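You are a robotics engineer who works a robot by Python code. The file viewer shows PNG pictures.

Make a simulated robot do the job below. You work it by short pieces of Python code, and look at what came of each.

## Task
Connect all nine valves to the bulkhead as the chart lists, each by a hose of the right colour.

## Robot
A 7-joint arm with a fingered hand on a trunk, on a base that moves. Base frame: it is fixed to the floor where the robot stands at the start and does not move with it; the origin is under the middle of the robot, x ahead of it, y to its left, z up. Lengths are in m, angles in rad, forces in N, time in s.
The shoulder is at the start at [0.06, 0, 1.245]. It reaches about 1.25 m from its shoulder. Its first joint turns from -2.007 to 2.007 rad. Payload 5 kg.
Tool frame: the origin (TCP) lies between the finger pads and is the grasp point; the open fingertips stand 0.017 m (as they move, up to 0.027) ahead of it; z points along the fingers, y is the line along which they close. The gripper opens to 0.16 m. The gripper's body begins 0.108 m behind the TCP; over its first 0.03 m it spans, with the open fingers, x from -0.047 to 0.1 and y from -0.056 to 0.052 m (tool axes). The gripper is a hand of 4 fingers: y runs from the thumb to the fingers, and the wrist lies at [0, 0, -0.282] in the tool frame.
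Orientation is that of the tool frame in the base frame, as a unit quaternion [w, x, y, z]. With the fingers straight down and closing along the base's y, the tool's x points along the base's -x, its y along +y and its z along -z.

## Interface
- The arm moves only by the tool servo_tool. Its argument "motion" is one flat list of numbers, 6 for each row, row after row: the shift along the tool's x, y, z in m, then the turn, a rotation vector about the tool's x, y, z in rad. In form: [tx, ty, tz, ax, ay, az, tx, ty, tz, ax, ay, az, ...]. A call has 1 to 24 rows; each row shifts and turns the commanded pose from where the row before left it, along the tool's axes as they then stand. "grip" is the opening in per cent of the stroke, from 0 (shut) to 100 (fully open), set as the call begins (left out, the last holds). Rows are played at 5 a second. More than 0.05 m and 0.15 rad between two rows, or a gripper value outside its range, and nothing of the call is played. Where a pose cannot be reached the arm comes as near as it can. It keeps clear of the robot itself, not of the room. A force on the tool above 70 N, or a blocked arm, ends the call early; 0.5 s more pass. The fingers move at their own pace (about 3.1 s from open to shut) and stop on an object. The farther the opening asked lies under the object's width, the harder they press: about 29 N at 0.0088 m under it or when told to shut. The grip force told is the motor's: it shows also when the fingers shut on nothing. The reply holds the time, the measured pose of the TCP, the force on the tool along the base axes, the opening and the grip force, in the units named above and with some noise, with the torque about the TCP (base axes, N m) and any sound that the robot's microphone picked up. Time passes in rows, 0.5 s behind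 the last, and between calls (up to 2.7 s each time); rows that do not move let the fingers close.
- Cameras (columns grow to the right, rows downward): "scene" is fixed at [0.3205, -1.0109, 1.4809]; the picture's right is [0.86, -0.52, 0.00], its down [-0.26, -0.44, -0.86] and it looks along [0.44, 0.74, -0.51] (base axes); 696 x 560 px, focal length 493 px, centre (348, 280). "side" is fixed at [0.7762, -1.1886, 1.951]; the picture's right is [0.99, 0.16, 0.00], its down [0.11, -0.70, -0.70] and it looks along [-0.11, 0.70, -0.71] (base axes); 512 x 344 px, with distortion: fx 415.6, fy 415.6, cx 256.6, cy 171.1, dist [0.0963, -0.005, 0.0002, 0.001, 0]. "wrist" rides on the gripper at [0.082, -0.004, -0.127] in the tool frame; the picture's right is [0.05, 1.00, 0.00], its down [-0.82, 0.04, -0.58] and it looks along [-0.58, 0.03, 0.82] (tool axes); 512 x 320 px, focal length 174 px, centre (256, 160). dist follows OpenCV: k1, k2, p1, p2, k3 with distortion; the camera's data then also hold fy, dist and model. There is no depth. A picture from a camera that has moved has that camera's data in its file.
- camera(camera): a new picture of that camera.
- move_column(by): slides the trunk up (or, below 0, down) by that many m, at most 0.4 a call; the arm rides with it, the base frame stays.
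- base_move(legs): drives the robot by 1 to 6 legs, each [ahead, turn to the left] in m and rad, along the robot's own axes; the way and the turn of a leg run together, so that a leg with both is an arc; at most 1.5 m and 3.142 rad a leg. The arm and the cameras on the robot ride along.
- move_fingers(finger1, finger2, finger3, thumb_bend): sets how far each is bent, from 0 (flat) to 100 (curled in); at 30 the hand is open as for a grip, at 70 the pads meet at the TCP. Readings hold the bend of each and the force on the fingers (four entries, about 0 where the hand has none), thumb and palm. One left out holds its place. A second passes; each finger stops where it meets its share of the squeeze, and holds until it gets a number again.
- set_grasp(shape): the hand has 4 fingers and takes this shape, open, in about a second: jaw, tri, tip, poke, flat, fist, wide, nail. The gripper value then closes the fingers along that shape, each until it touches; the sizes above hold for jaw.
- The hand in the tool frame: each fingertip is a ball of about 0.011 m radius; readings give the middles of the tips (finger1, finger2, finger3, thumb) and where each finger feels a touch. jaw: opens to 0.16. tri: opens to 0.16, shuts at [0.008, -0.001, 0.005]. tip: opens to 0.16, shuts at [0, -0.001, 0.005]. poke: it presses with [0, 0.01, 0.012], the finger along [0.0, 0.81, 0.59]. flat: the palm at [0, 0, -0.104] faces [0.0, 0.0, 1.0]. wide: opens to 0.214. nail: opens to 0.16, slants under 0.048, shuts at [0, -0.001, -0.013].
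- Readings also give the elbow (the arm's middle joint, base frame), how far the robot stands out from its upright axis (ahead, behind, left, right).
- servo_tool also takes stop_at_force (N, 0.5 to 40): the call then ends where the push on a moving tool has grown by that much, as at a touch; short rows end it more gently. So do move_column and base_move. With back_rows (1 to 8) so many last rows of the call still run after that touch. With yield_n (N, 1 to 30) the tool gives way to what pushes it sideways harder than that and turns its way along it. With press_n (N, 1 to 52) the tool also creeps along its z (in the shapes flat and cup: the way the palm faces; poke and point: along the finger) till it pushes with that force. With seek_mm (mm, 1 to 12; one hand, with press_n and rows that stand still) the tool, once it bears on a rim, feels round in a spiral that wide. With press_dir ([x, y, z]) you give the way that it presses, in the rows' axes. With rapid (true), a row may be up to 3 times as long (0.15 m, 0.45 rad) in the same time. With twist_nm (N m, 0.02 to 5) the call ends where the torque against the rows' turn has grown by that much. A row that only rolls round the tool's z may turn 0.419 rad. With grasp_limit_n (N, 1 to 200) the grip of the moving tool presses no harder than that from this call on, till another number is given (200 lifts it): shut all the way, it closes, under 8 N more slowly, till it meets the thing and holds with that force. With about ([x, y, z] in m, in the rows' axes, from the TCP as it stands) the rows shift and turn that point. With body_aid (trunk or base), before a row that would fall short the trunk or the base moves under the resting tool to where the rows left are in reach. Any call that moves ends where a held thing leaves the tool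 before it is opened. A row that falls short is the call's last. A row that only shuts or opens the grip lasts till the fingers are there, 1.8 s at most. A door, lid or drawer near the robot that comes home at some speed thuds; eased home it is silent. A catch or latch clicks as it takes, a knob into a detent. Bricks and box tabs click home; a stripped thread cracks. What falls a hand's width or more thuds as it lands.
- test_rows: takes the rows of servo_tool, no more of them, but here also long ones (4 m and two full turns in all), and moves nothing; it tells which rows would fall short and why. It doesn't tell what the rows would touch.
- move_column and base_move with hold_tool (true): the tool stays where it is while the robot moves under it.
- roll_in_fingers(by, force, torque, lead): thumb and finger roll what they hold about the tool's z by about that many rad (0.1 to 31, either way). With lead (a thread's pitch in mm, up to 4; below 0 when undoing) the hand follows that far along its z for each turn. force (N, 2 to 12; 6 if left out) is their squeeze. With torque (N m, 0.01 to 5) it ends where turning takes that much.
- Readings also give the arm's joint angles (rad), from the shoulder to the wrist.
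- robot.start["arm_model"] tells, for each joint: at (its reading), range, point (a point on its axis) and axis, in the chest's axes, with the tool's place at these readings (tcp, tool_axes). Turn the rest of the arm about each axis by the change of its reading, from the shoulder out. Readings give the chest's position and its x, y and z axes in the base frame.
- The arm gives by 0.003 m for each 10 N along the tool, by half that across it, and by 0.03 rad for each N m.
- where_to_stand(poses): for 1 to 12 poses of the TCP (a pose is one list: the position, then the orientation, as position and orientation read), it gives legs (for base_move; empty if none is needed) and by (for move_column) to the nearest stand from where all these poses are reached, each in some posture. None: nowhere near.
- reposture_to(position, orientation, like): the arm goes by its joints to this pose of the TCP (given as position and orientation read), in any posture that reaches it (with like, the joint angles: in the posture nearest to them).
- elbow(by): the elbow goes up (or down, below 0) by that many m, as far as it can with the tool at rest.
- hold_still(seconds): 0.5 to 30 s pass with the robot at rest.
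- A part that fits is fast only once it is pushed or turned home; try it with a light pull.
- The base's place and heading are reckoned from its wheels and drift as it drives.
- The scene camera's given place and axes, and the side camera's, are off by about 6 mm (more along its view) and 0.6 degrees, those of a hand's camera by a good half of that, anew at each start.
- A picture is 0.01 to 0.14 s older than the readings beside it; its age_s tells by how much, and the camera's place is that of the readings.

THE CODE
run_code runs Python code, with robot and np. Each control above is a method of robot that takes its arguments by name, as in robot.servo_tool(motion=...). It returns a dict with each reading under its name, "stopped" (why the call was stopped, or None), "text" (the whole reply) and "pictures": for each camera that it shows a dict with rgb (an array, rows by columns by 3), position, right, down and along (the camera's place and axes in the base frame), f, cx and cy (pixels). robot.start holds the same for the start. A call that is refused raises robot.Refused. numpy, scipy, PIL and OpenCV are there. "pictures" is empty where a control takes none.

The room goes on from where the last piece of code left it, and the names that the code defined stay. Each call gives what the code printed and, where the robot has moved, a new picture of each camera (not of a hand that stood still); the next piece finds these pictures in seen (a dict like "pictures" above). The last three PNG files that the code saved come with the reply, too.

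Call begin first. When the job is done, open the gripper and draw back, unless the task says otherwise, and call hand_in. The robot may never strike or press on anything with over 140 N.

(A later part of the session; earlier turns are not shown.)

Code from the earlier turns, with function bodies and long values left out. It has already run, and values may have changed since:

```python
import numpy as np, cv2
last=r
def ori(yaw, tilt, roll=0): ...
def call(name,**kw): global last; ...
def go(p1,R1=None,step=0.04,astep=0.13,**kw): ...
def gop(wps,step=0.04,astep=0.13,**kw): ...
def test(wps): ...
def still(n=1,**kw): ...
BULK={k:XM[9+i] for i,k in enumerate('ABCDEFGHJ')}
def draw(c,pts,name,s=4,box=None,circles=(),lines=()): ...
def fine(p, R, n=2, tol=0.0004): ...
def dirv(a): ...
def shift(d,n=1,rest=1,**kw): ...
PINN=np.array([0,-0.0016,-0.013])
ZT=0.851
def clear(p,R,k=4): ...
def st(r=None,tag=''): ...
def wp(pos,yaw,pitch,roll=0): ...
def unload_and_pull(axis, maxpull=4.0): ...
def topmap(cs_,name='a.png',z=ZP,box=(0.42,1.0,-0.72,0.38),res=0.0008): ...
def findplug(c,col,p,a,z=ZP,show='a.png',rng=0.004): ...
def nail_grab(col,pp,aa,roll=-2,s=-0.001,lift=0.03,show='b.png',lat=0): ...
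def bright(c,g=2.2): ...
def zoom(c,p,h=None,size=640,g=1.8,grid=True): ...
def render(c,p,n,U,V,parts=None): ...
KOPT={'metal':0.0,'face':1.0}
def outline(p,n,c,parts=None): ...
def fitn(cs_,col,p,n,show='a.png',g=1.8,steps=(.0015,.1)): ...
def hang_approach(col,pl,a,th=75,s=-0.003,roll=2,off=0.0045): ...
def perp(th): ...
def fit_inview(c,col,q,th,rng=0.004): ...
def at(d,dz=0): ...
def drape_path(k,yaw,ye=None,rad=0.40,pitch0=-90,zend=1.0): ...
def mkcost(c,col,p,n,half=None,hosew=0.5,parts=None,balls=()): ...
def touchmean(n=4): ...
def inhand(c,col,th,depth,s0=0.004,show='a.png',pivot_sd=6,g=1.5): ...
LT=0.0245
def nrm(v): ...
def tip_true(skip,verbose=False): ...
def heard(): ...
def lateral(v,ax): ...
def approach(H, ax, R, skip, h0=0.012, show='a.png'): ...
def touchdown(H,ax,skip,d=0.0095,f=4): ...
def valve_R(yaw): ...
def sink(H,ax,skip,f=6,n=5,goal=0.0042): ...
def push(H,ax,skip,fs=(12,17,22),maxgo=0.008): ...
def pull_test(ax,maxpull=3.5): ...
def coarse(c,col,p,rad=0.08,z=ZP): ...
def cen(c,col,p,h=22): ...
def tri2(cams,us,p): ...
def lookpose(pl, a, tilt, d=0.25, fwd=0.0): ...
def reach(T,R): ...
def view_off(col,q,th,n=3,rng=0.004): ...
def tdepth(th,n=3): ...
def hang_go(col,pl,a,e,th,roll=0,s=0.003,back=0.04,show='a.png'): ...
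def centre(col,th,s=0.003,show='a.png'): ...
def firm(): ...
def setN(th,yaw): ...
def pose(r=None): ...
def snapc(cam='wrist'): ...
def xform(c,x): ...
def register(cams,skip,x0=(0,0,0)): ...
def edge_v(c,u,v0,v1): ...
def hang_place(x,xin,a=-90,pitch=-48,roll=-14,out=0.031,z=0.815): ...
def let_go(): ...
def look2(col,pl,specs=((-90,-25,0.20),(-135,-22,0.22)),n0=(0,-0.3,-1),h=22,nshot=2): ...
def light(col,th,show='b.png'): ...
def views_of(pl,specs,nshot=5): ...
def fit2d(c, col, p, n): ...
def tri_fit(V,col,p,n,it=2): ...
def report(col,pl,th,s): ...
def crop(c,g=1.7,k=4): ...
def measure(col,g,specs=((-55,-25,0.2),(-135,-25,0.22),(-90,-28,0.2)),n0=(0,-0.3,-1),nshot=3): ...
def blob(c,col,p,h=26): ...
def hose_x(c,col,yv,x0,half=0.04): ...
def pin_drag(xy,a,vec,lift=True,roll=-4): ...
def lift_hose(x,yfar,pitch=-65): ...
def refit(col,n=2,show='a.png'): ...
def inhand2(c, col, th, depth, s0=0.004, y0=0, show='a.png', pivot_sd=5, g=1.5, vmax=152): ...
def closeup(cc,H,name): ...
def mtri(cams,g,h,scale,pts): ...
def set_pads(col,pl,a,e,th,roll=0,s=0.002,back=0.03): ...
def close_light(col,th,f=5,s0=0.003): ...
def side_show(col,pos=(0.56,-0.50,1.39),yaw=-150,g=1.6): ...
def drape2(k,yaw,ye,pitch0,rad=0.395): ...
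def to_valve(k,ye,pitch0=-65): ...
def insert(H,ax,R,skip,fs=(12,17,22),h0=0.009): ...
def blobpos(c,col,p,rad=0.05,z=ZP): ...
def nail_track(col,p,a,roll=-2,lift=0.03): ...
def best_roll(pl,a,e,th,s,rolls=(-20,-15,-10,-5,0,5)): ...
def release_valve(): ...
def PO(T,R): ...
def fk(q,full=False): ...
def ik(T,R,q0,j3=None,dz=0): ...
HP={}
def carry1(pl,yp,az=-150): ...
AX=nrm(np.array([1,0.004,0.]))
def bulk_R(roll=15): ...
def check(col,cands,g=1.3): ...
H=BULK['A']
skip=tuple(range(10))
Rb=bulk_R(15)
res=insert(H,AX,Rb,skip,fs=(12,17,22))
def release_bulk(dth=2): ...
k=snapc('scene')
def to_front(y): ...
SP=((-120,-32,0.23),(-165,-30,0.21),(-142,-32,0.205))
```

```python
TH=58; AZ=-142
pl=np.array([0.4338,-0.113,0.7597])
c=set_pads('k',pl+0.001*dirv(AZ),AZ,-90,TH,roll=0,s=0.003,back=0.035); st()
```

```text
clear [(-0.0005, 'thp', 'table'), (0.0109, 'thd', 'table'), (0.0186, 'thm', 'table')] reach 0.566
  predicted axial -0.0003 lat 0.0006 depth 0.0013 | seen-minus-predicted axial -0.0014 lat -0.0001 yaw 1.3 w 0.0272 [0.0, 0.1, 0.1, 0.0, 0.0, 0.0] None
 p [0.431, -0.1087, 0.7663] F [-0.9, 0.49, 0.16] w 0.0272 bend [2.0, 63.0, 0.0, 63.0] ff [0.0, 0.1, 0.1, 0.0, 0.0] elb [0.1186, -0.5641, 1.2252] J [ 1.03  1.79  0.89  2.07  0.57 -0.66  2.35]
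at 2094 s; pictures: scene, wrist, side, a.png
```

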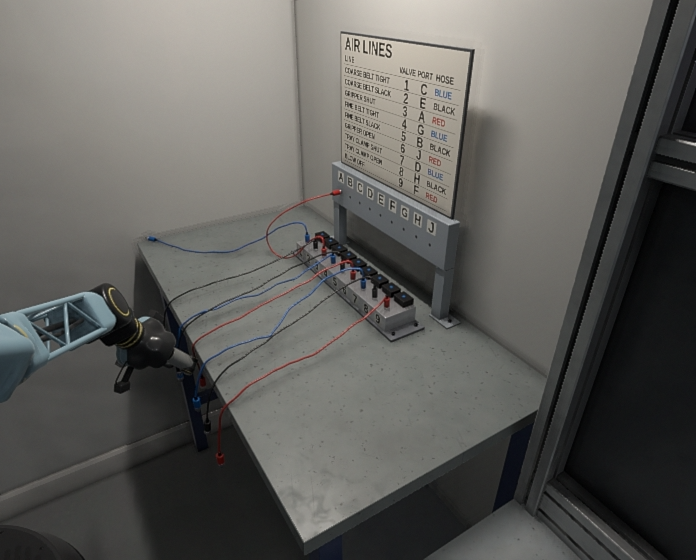

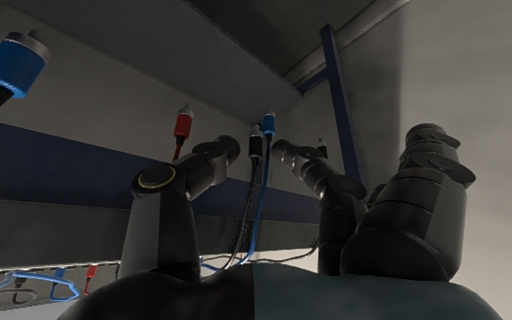

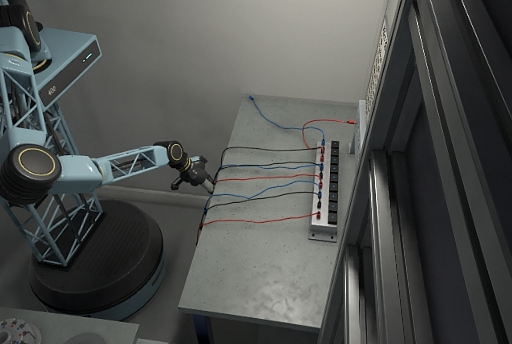

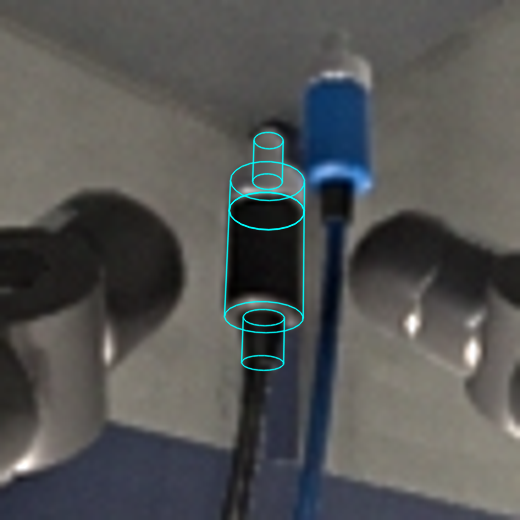

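```python
d,Q,N=close_light('k',TH,5); print(d,Q,N,last['touch'])
```

```text
p [0.431, -0.1086, 0.7663] F [-0.19, -0.1, -0.13] w 0.1178 bend [14.0, 69.0, 13.0, 67.0] ff [0.0, 5.0, 0.1, 0.1, 5.1] elb [0.1194, -0.561, 1.2261] J [ 1.03  1.79  0.89  2.07  0.57 -0.66  2.35] 
depth -0.0014633215893416688
in hand s 0.0005 y -0.0016 yaw 0.6 theta 61.9 -100.9
-0.0014633215893416688 [ 0.0015 -0.0016  0.0039] [0.4712 0.0112 0.8819] [None, [0.001, 0.0049, 0.0054], None, [-0.0002, -0.0078, 0.0041]]
at 2103 s; pictures: scene, wrist, side, b.png
```

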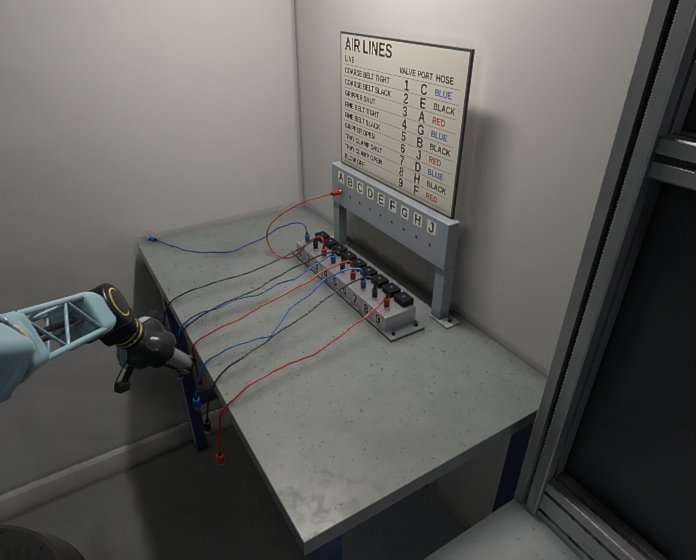

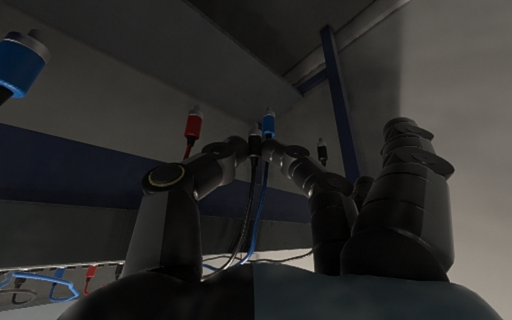

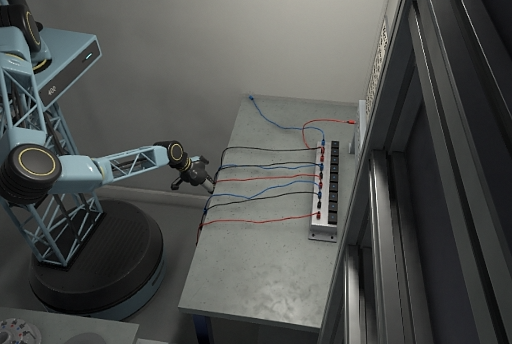

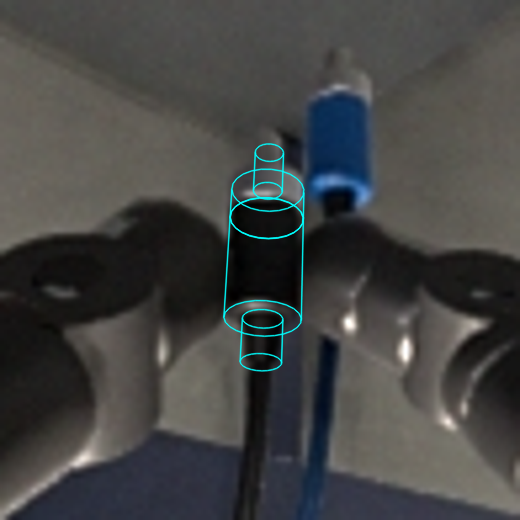

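```python
still(3,grip=0,grasp_limit_n=12); firm()
N=setN(TH,0)
W=carry1(pl,BULK['B'][1],az=AZ); W[0]=wp((pl[0]-0.02,pl[1]-0.005,pl[2]+0.015),AZ,-88); print(test(W).split('\n')[0],[clear(*w,1) for w in W])
gop(W[:3],step=0.015); still(1); st()
```

```text
firm p [0.431, -0.1086, 0.7663] F [0.0, -0.06, -0.1] w 0.1319 bend [1.0, 69.0, 1.0, 67.0] ff [0.0, 26.5, 0.0, 0.0, 26.5] elb [0.1194, -0.561, 1.2261] J [ 1.03  1.79  0.89  2.07  0.57 -0.66  2.35] 
every row is in reach [[(0.0163, 'thp', 'table')], [(0.0254, 'th', 'table')], [(0.1058, 'th', 'table')], [(0.2055, 'th', 'table')], [(0.2397, 'th', 'block')], [(0.19, 'th', 'bulk')]]
 p [0.4621, -0.107, 0.9737] F [-0.13, 0.55, -0.21] w 0.1318 bend [1.0, 69.0, 1.0, 67.0] ff [0.1, 26.2, 0.1, 0.1, 26.2] elb [0.263, -0.4466, 1.4739] J [ 0.66  1.32  1.12  1.96  1.68 -1.11  1.95]
at 2112 s; pictures: scene, wrist, side
```

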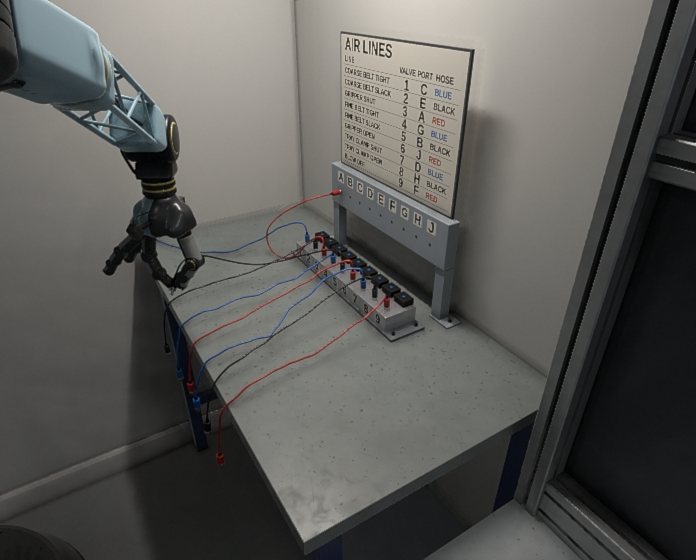

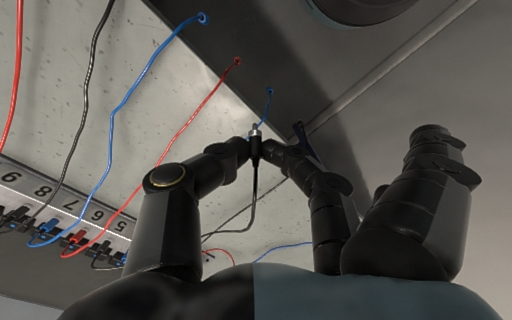

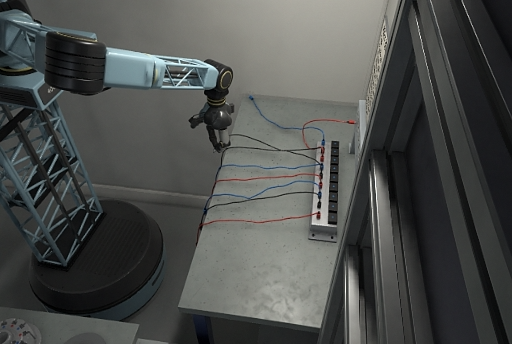

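```python
def to_port(col,key,W,roll=15):
    global H,Rb,skip
    H=BULK[key]; Rb=bulk_R(roll); skip=tuple(range(10+'ABCDEFGHJ'.index(key)))
    T=H-AX*0.012-Rb@(Q+LT*N); print(clear(T+AX*0.021,Rb,3),reach(T,Rb))
    W2=list(W)+[(T-AX*0.06+[0,0,0.03],Rb),(T-AX*0.02,Rb)]; t=test(W2+[(T+AX*0.025,Rb)]).split('\n')[0]; print(t)
    if 'every' not in t: return None,None
    gop(W2,step=0.016,astep=0.1); go(T,Rb,step=0.01,stop_at_force=3); still(2); st()
    q,n_=refit(col,show='b.png'); check(col,[(Q,N),(q,n_)])
    tp,cc=tip_true(skip,verbose=True); print(tp-H); return q,n_
KOPT.update(metal=0,face=0.9,hose=0.5)
q,n_=to_port('k','B',W[3:],roll=18)
```

```text
[(0.0039, 'th', 'bulk'), (0.004, 'f2', 'bulk'), (0.0055, 'f1', 'bulk')] 0.8137546449671813
every row is in reach
 p [0.9017, -0.0012, 1.0225] F [-0.15, 0.23, 0.02] w 0.1317 bend [1.0, 69.0, 1.0, 67.0] ff [0.1, 26.1, 0.1, 0.1, 26.1] elb [0.346, -0.3211, 1.3655] J [ 0.35  1.54  1.07  1.3   0.43 -0.54  0.41] 
in hand s 0.0003 y -0.0012 yaw -2.6 theta 57.2 -72.3
in hand s 0.0005 y -0.0013 yaw -3.3 theta 54.5 -73.5
depth -0.0019064267195834015 [ 0.0018 -0.0013  0.0034] [ 0.5605 -0.0512  0.8266]
locate err [ 0.0009  0.0012  0.0011 -0.0007 -0.0007  0.0001] [(11, 0.0), (12, 0.0), (13, 0.2), (14, 0.2), (18, 0.1), (19, 0.0), (24, 0.2)]
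[-0.0106  0.0019  0.0015]
at 2124 s; pictures: scene, wrist, side, b.png, a.png
```

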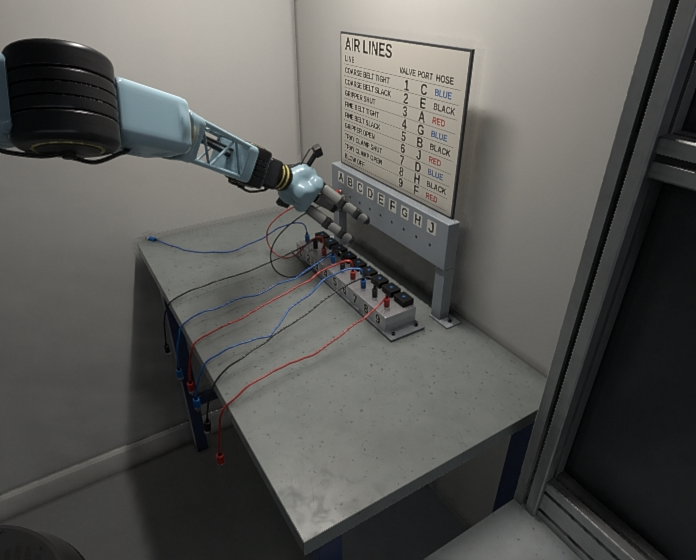

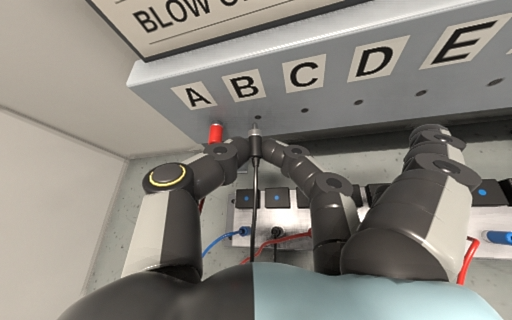

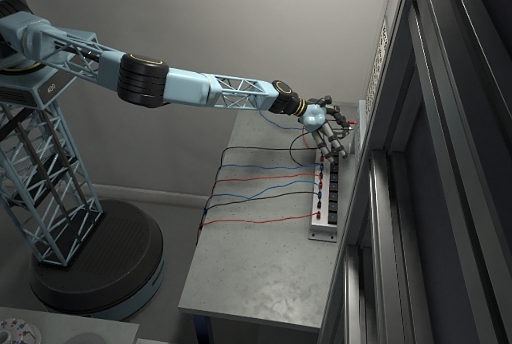

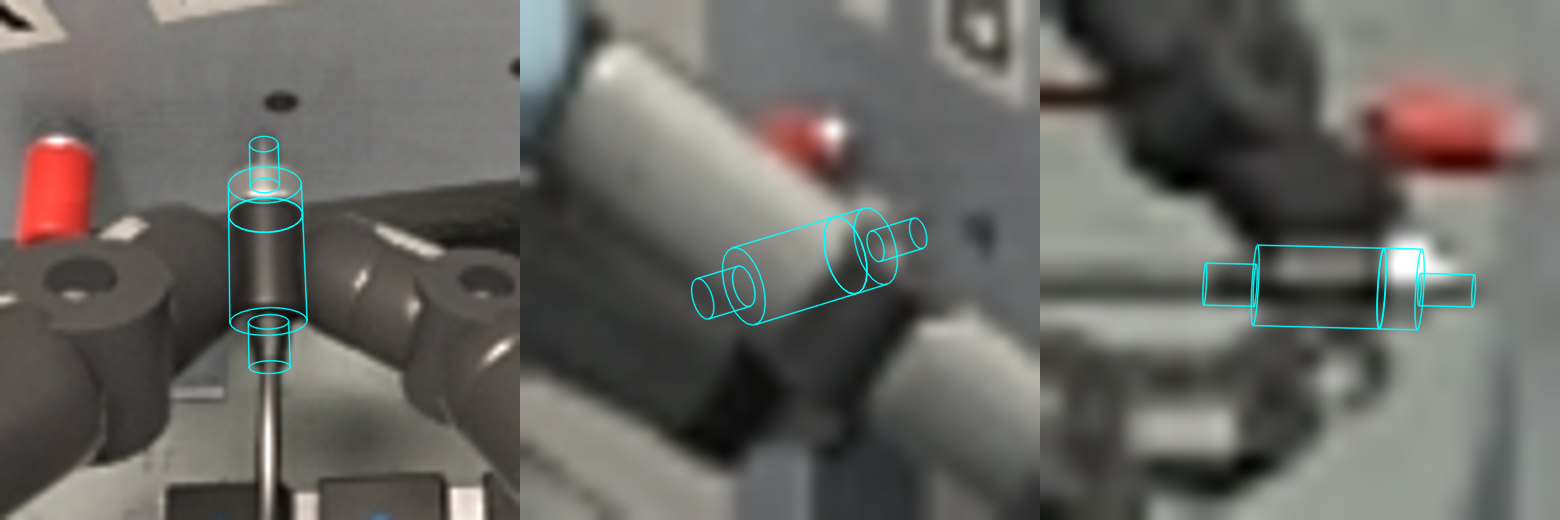

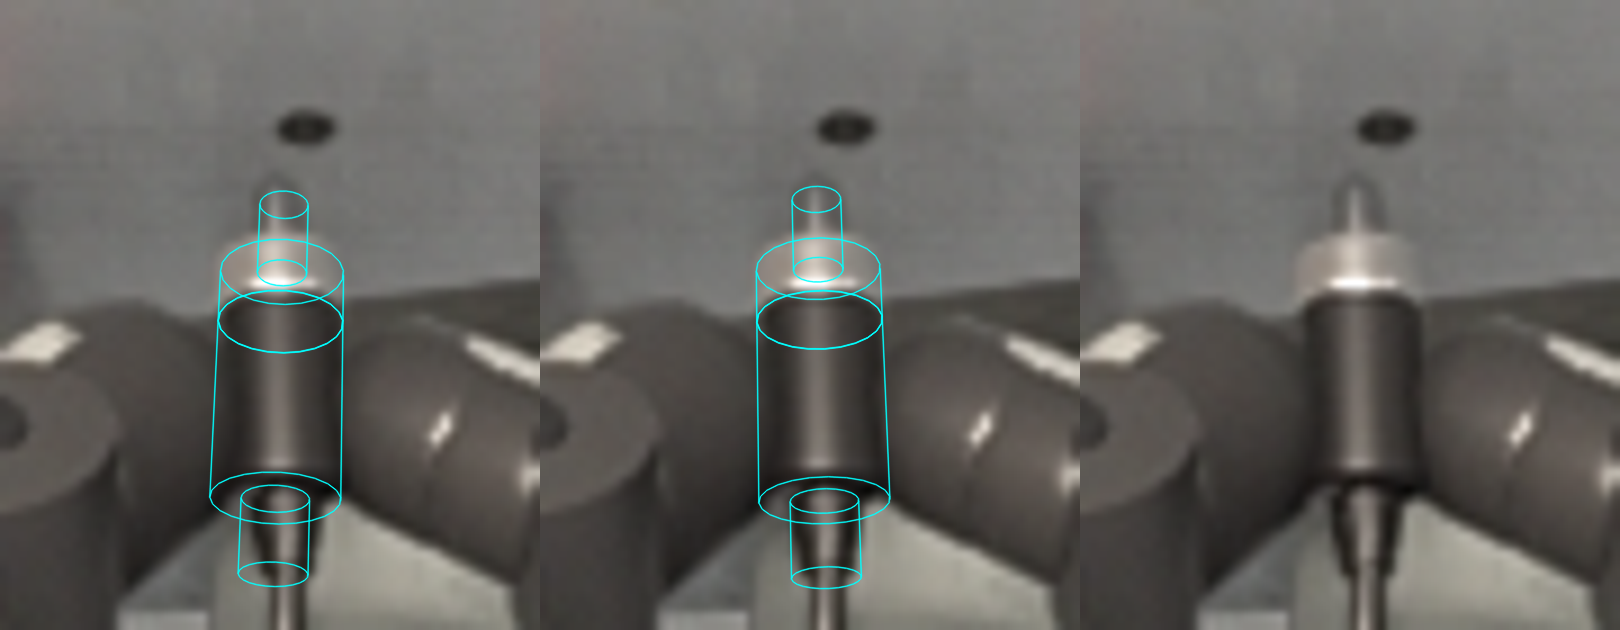

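```python
Q=q+0.0005*n_; N=setN(57,-3); Rb=bulk_R(18)
res=insert(H,AX,Rb,skip,fs=(12,17,22)); print(res)
if res: release_bulk(1)
```

```text
locate err [-0.0008 -0.0001 -0.0002  0.0036 -0.0104  0.0049] [(11, 0.3), (12, 0.2), (13, 0.1), (14, 0.3), (18, 0.2), (19, 0.2), (24, 1.8)]
  gap 0.0097 lateral [-0.      0.002   0.0012]
  gap 0.0051 lateral [ 0.     -0.0004 -0.0011]
  gap 0.0034 lateral [ 0.     -0.      0.0009]
  gap 0.0033 lateral [-0.      0.      0.0007]
STOPPED stopped in row 6: the force on the tool changed by as much as was asked; the commanded pose now lies on the row's line, as far along as the tool got
  depth 0.0022 lateral [-0.      0.0007 -0.0011] F [-0.76, -0.66, -2.2]
  depth 0.0029 lat [-0.      0.0004 -0.0007] F [-2.55 -0.36 -2.58] ff 27.7 False
  push 12 gone 0.0012 [-9.5, -0.5, -4.1] ff 29.3 27.3  
  push 17 gone 0.0063 [-13.6, -1.0, -3.2] ff 30.6 28.4 SNAP 
True depth 0.009728678045760832 [-0.      0.0007 -0.0006] [None, [0.0012, 0.0058, 0.0049], None, [0.0007, -0.007, 0.0026]]
  pull (push N, back m): [(3.4, 0.0005), (-1.5, 0.0011), (-4.4, 0.0013)] HELD
True
  open [0.0, 0.0, 0.1, 0.0, 0.0, 0.0] [0.1, 0.3, 0.3] None False
 p [0.8003, -0.0199, 1.1305] F [0.5, -0.4, 0.3] w 0.1352 bend [0.0, 62.0, 1.0, 66.0] ff [0.0, 0.0, 0.0, 0.0, 0.1] elb [0.3044, -0.3808, 1.4839] J [ 0.5   1.29  1.12  1.7   0.58 -0.73  0.47]
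at 2142 s; pictures: scene, wrist, side, a.png, b.png, c.png
```

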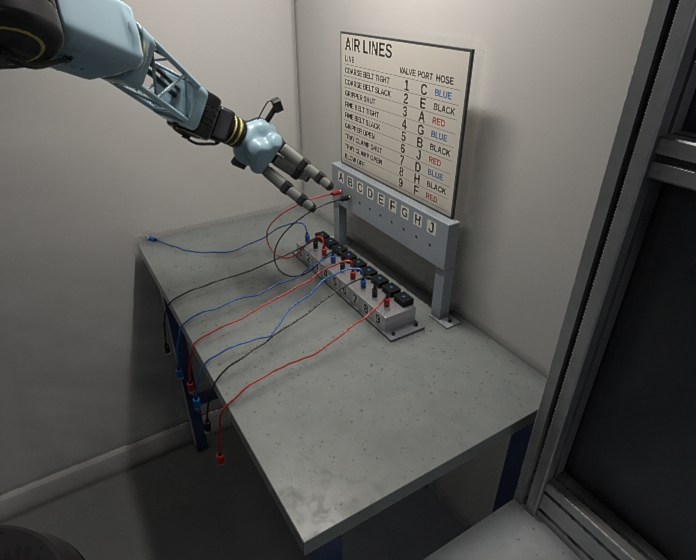

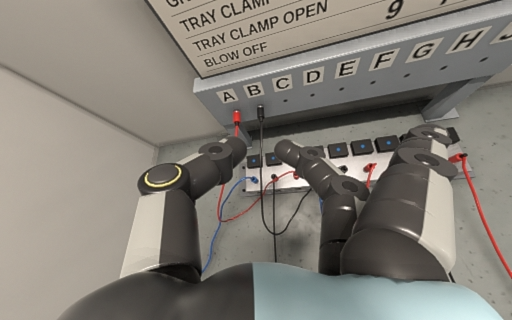

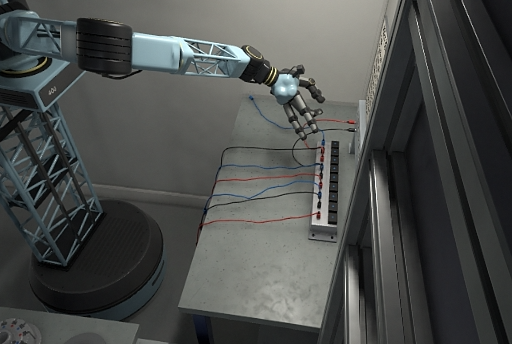

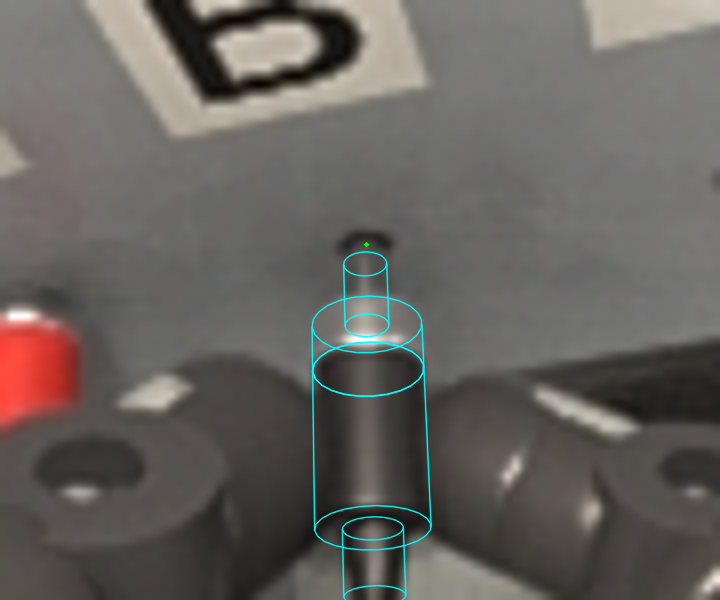

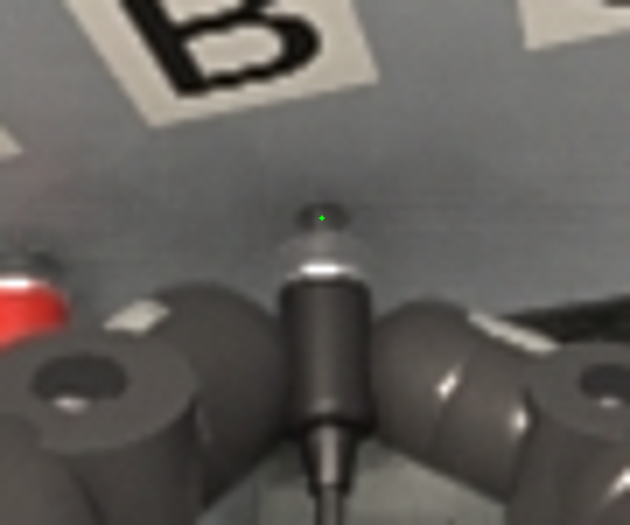

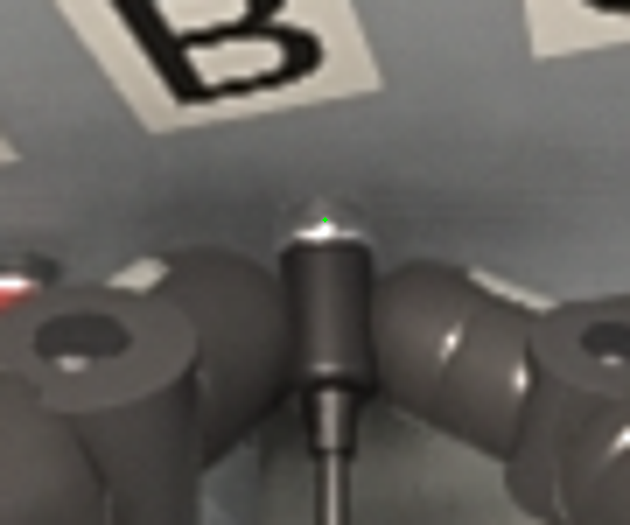

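```python
go(np.array([0.68,0.10,1.12]),ori(0,15)); call('set_grasp',shape='nail'); still(4,grip=15)
go(np.array([0.55,0.20,1.0]),ori(0,5)); still(2); st(); c=snapc()
topmap([c],'a.png',z=ZT+0.003,box=(0.42,0.95,-0.05,0.42),res=0.0006)
k=snapc('scene'); draw(bright(k,1.4),[],'b.png',4,(120,170,380,330))
```

```text
p [0.5502, 0.2061, 1.0002] F [-0.06, 0.0, -0.22] w 0.0236 bend [3.0, 70.0, 1.0, 54.0] ff [0.1, 0.1, 0.2, 0.0, 0.1] elb [0.3605, -0.1689, 1.4978] J [ 0.05  1.25  1.02  1.57  1.84 -1.03 -0.27]
at 2151 s; pictures: scene, wrist, side, a.png, b.png
```

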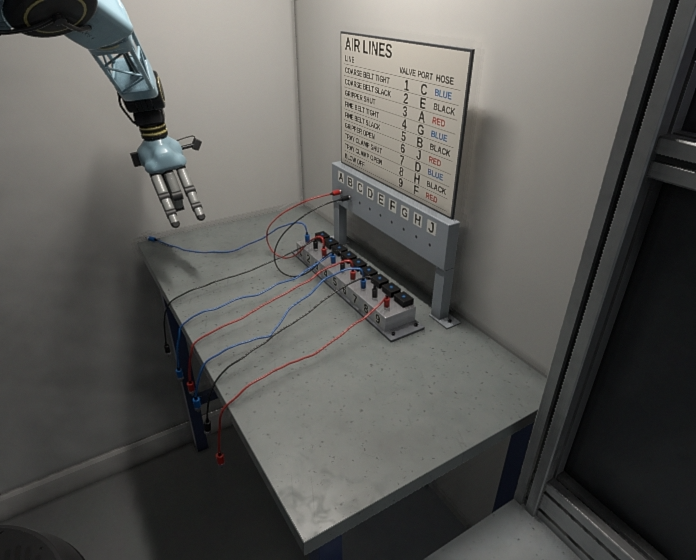

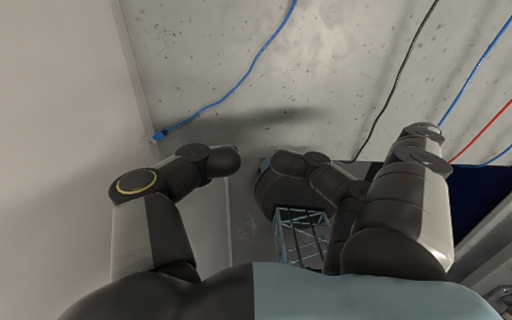

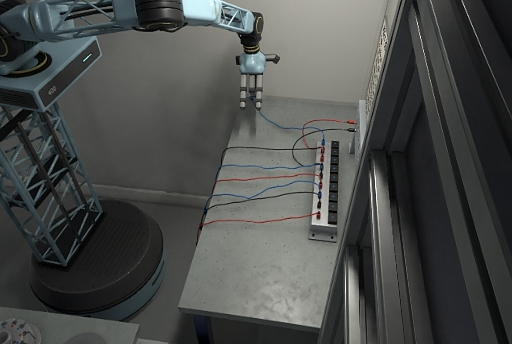

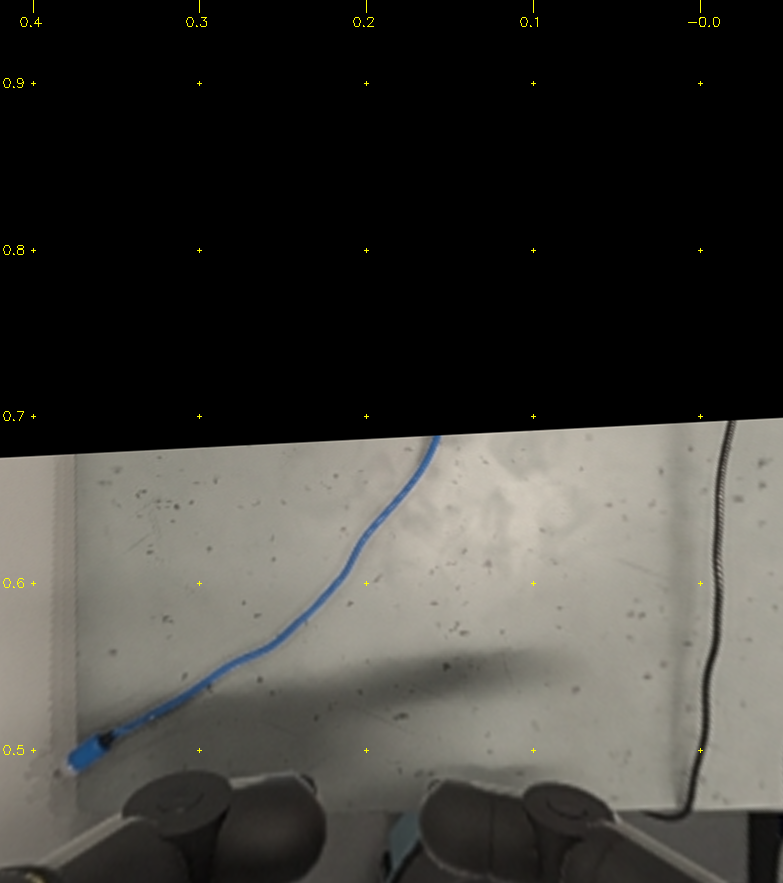

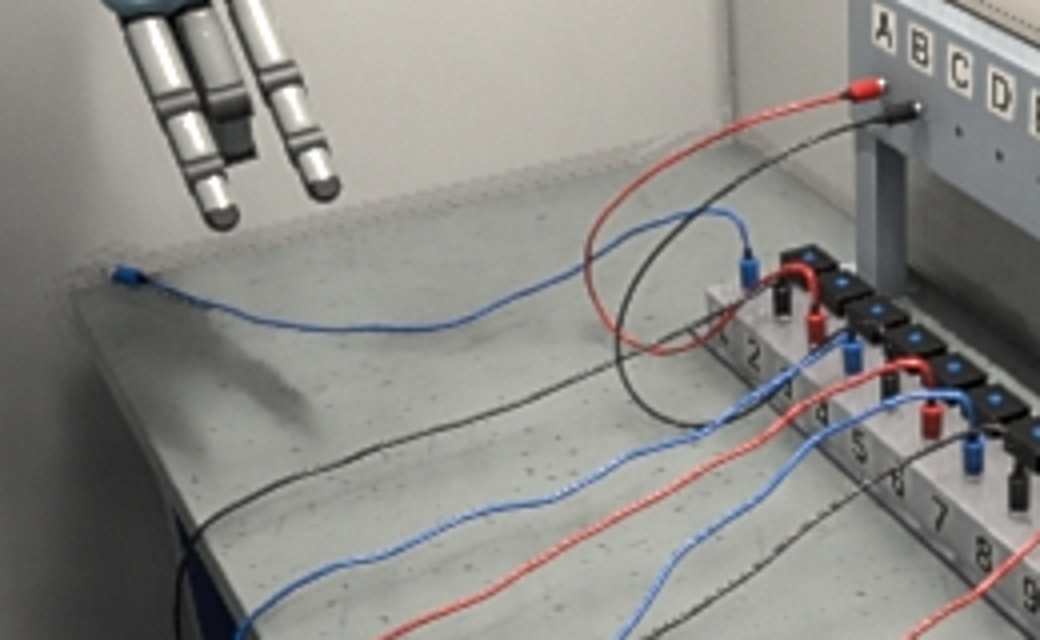

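```python
a_=-50; pp=np.array([0.563,0.256]); R=ori(a_,0,-2); T=np.array([pp[0],pp[1],ZT+0.0125])-R@PINN
print(clear(T,R,6),test([(T+[0,0,0.03],R),(T,R)]).split('\n')[0])
go(T+[0,0,0.02],R,step=0.02); still(1); c=snapc(); draw(c,[np.array([pp[0],pp[1],ZT+0.002])],'a.png',4,(170,70,350,210))
go(T+[0,0,0.006],R,step=0.01,stop_at_force=3); fine(T+[0,0,0.004],R,n=1,tol=0.001)
for i in range(4):
    still(5,press_n=3)
    if last['ft_force'][2]>2: break
print(pose()[0]-T,last['ft_force'])
still(5,grip=0,grasp_limit_n=4,press_n=3); shift([0,0,0.02],n=3,rest=1); st()
c=snapc(); draw(bright(c,1.3),[],'b.png',4,(170,70,350,210))
```

```text
[(-0.0184, 'th', 'table'), (-0.0166, 'f2', 'table'), (-0.0076, 'thm', 'table'), (-0.0053, 'f2m', 'table'), (0.0032, 'thd', 'table'), (0.004, 'f2d', 'table')] every row is in reach
[ 0.0001  0.0016 -0.0014] [-0.2, 1.7, 3.2]
 p [0.5586, 0.2597, 0.8694] F [0.0, 0.6, -0.3] w 0.0002 bend [11.0, 75.0, 11.0, 85.0] ff [0.0, 0.0, 0.0, 0.0, 0.0] elb [0.3751, -0.0806, 1.3916] J [-0.15  1.46  0.9   1.25  1.95 -1.01  0.46]
at 2160 s; pictures: scene, wrist, side, a.png, b.png
```

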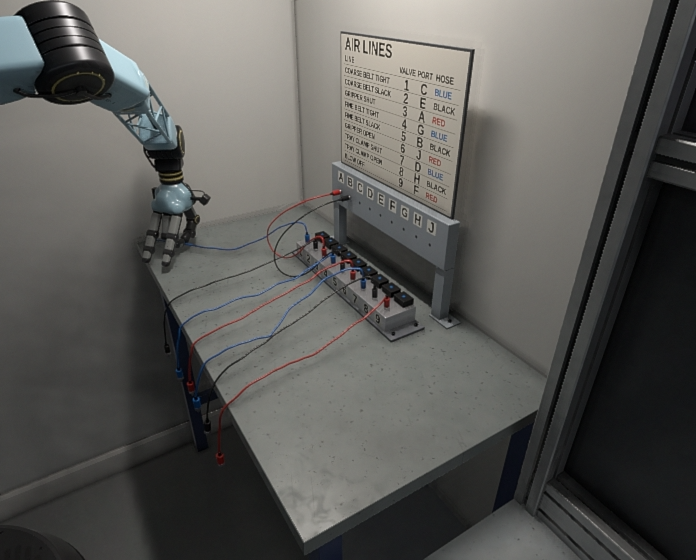

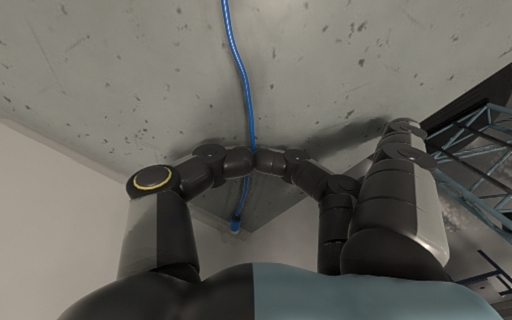

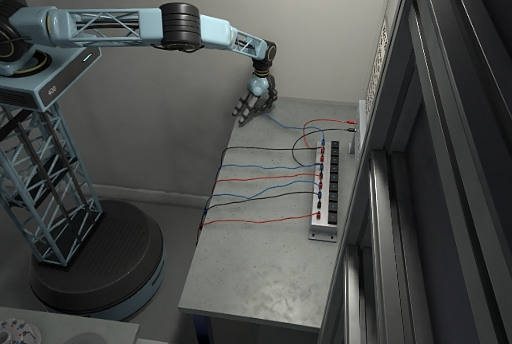

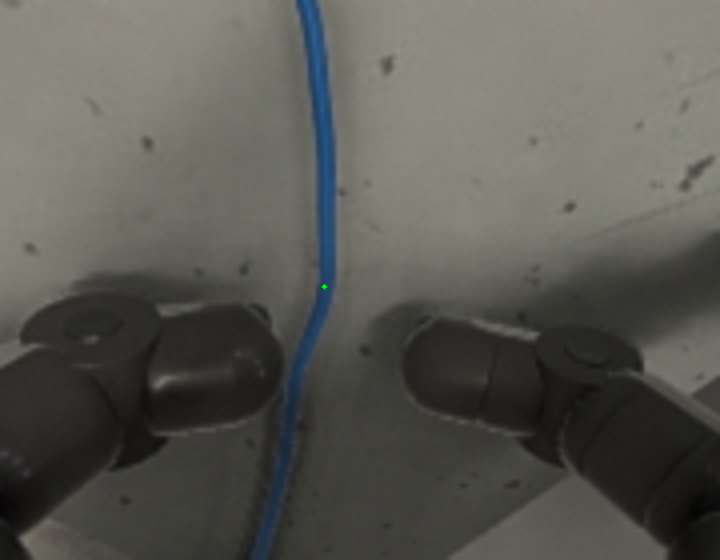

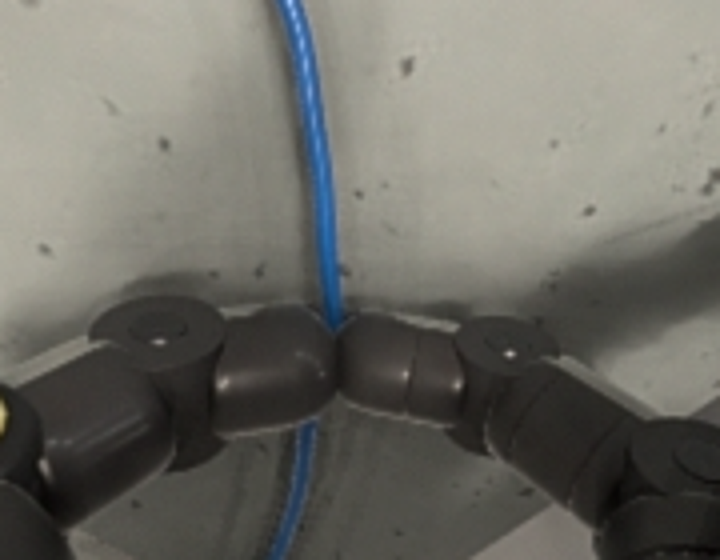

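```python
shift([0,-0.01,0.015],n=3,rest=1); st()
c=snapc(); draw(bright(c,1.3),[],'b.png',4,(170,70,350,250))
k=snapc('scene'); draw(bright(k,1.4),[],'a.png',6,(120,190,280,300))
```

```text
p [0.5615, 0.2512, 0.8839] F [-0.3, 0.3, -1.1] w 0.0002 bend [11.0, 75.0, 11.0, 85.0] ff [0.0, 0.0, 0.0, 0.1, 0.1] elb [0.3742, -0.088, 1.4043] J [-0.12  1.43  0.91  1.29  1.95 -1.01  0.46]
at 2162 s; pictures: scene, wrist, side, b.png, a.png
```

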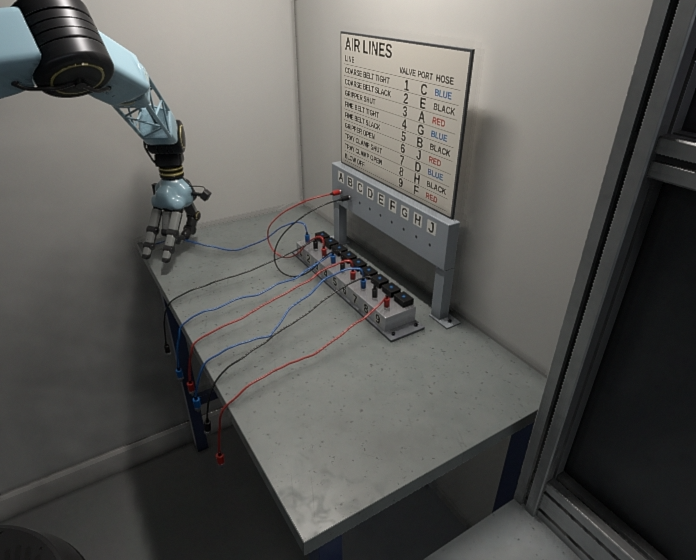

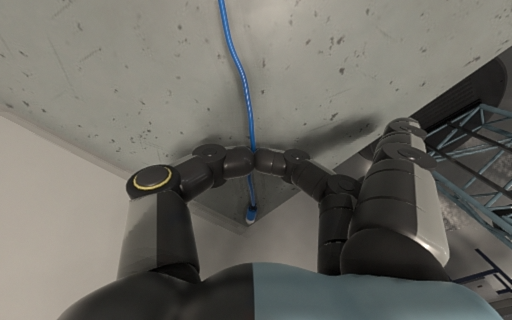

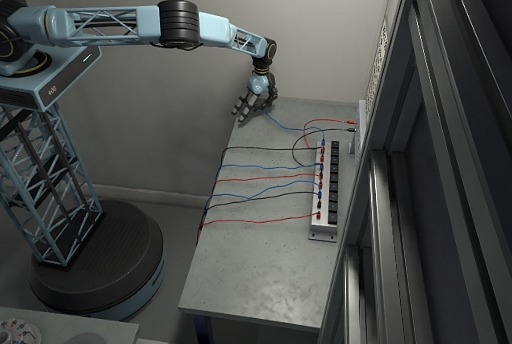

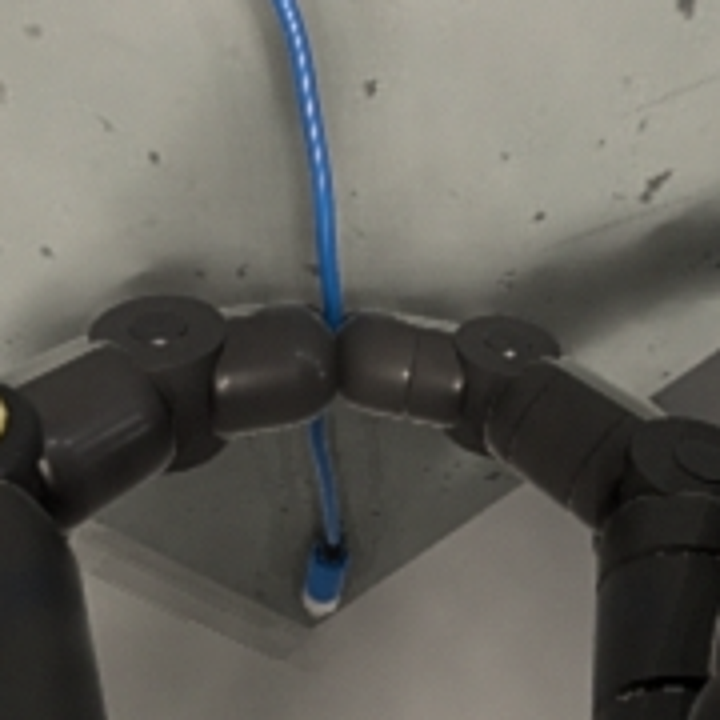

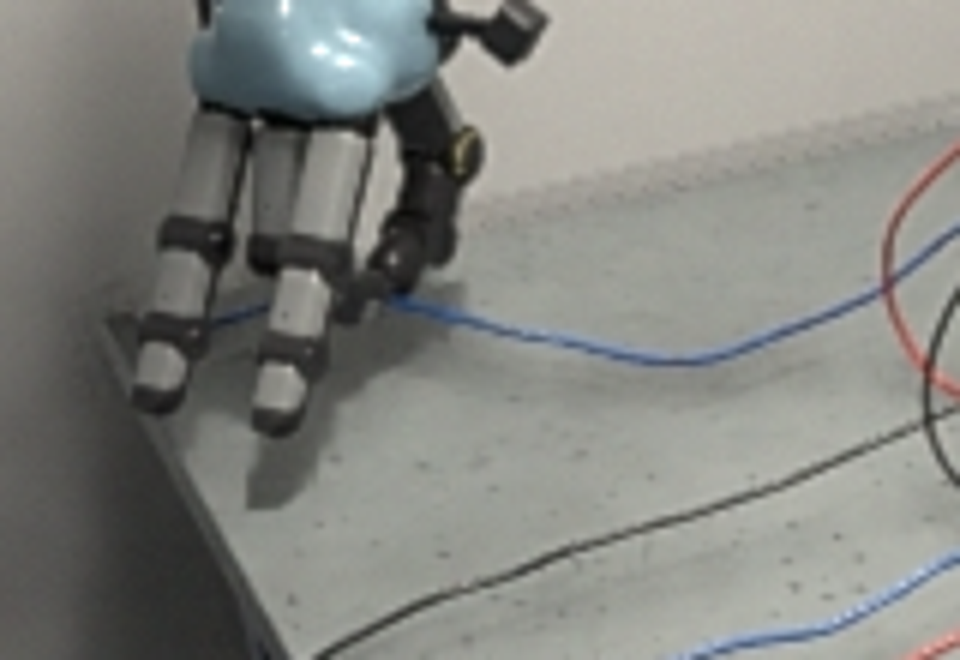

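```python
W=[(np.array([0.53,0.20,0.89]),ori(-35,0,-2)),(np.array([0.495,0.145,0.89]),ori(-20,0,-2)),(np.array([0.475,0.105,0.885]),ori(-10,0,-2))]
print(test(W).split('\n')[0]); gop(W,step=0.008); still(5); st()
k=snapc('scene'); draw(bright(k,1.4),[],'a.png',5,(110,200,310,400))
```

```text
every row is in reach
 p [0.473, 0.1096, 0.8852] F [0.21, 0.14, -0.17] w 0.0002 bend [11.0, 75.0, 11.0, 85.0] ff [0.1, 0.0, 0.0, 0.0, 0.0] elb [0.3613, -0.2175, 1.4625] J [ 0.13  1.32  0.88  1.75  1.75 -0.9  -0.03]
at 2168 s; pictures: scene, wrist, side, a.png
```

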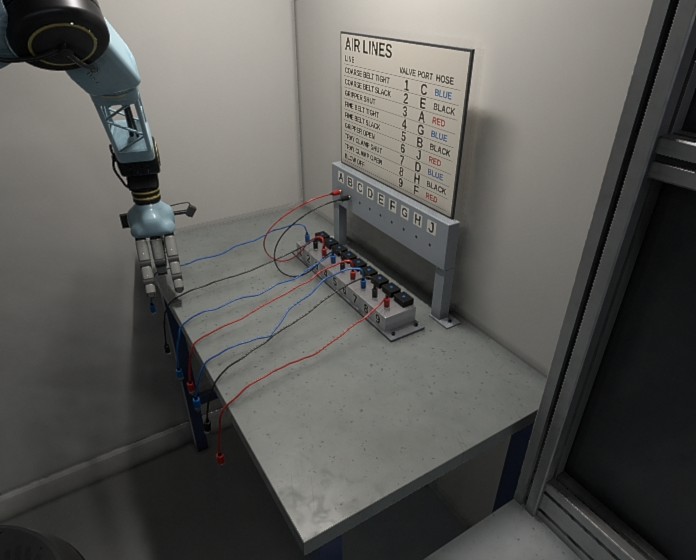

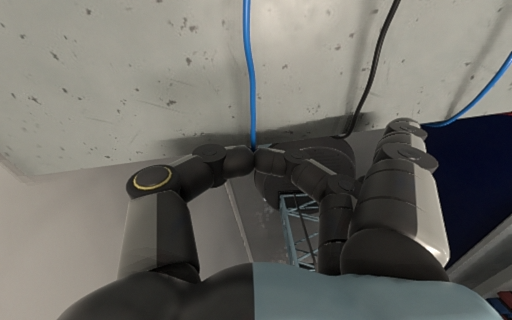

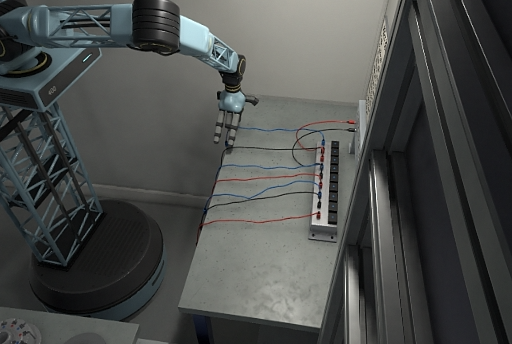

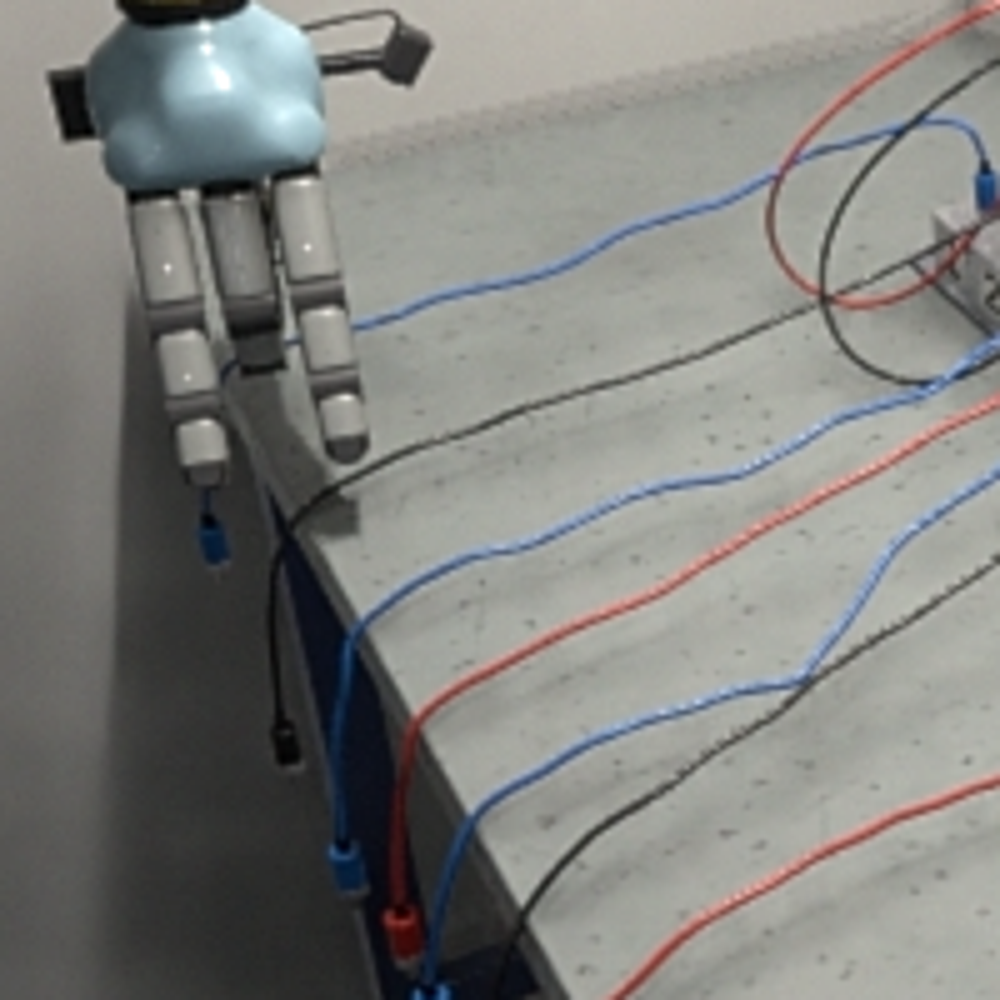

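```python
shift([0,0,-0.022],n=4,rest=0,stop_at_force=2); still(6,grip=15); st(); shift([0,0,0.07],n=4,rest=0)
call('set_grasp',shape='tip'); still(4,grip=17)
W=[(np.array([0.42,0.09,0.98]),ori(-70,-10)),(np.array([0.37,0.06,0.88]),ori(-120,-25))]
t=test(W).split('\n')[0]; print(t); gop(W,step=0.035)
w=lookpose(np.array([0.435,0.11,0.77]),-135,-30,0.22); print(test([w]).split('\n')[0]); go(*w,step=0.025); still(3); st(); c=snapc()
k=snapc('scene'); draw(bright(k,1.4),[],'a.png',5,(110,200,310,400))
```

```text
p [0.4743, 0.1074, 0.8629] F [0.13, 0.03, 0.01] w 0.0238 bend [2.0, 69.0, 1.0, 54.0] ff [0.1, 0.0, 0.1, 0.0, 0.1] elb [0.3664, -0.2116, 1.4439] J [ 0.12  1.35  0.86  1.73  1.73 -0.88 -0.02] 
every row is in reach
every row is in reach
 p [0.4068, 0.0877, 0.8399] F [0.0, -0.2, 0.24] w 0.026 bend [2.0, 63.0, 2.0, 64.0] ff [0.0, 0.0, 0.0, 0.1, 0.0] elb [0.2927, -0.4183, 1.3036] J [ 0.57  1.64  0.95  2.16  0.58 -0.83  2.74]
at 2187 s; pictures: scene, wrist, side, a.png
```

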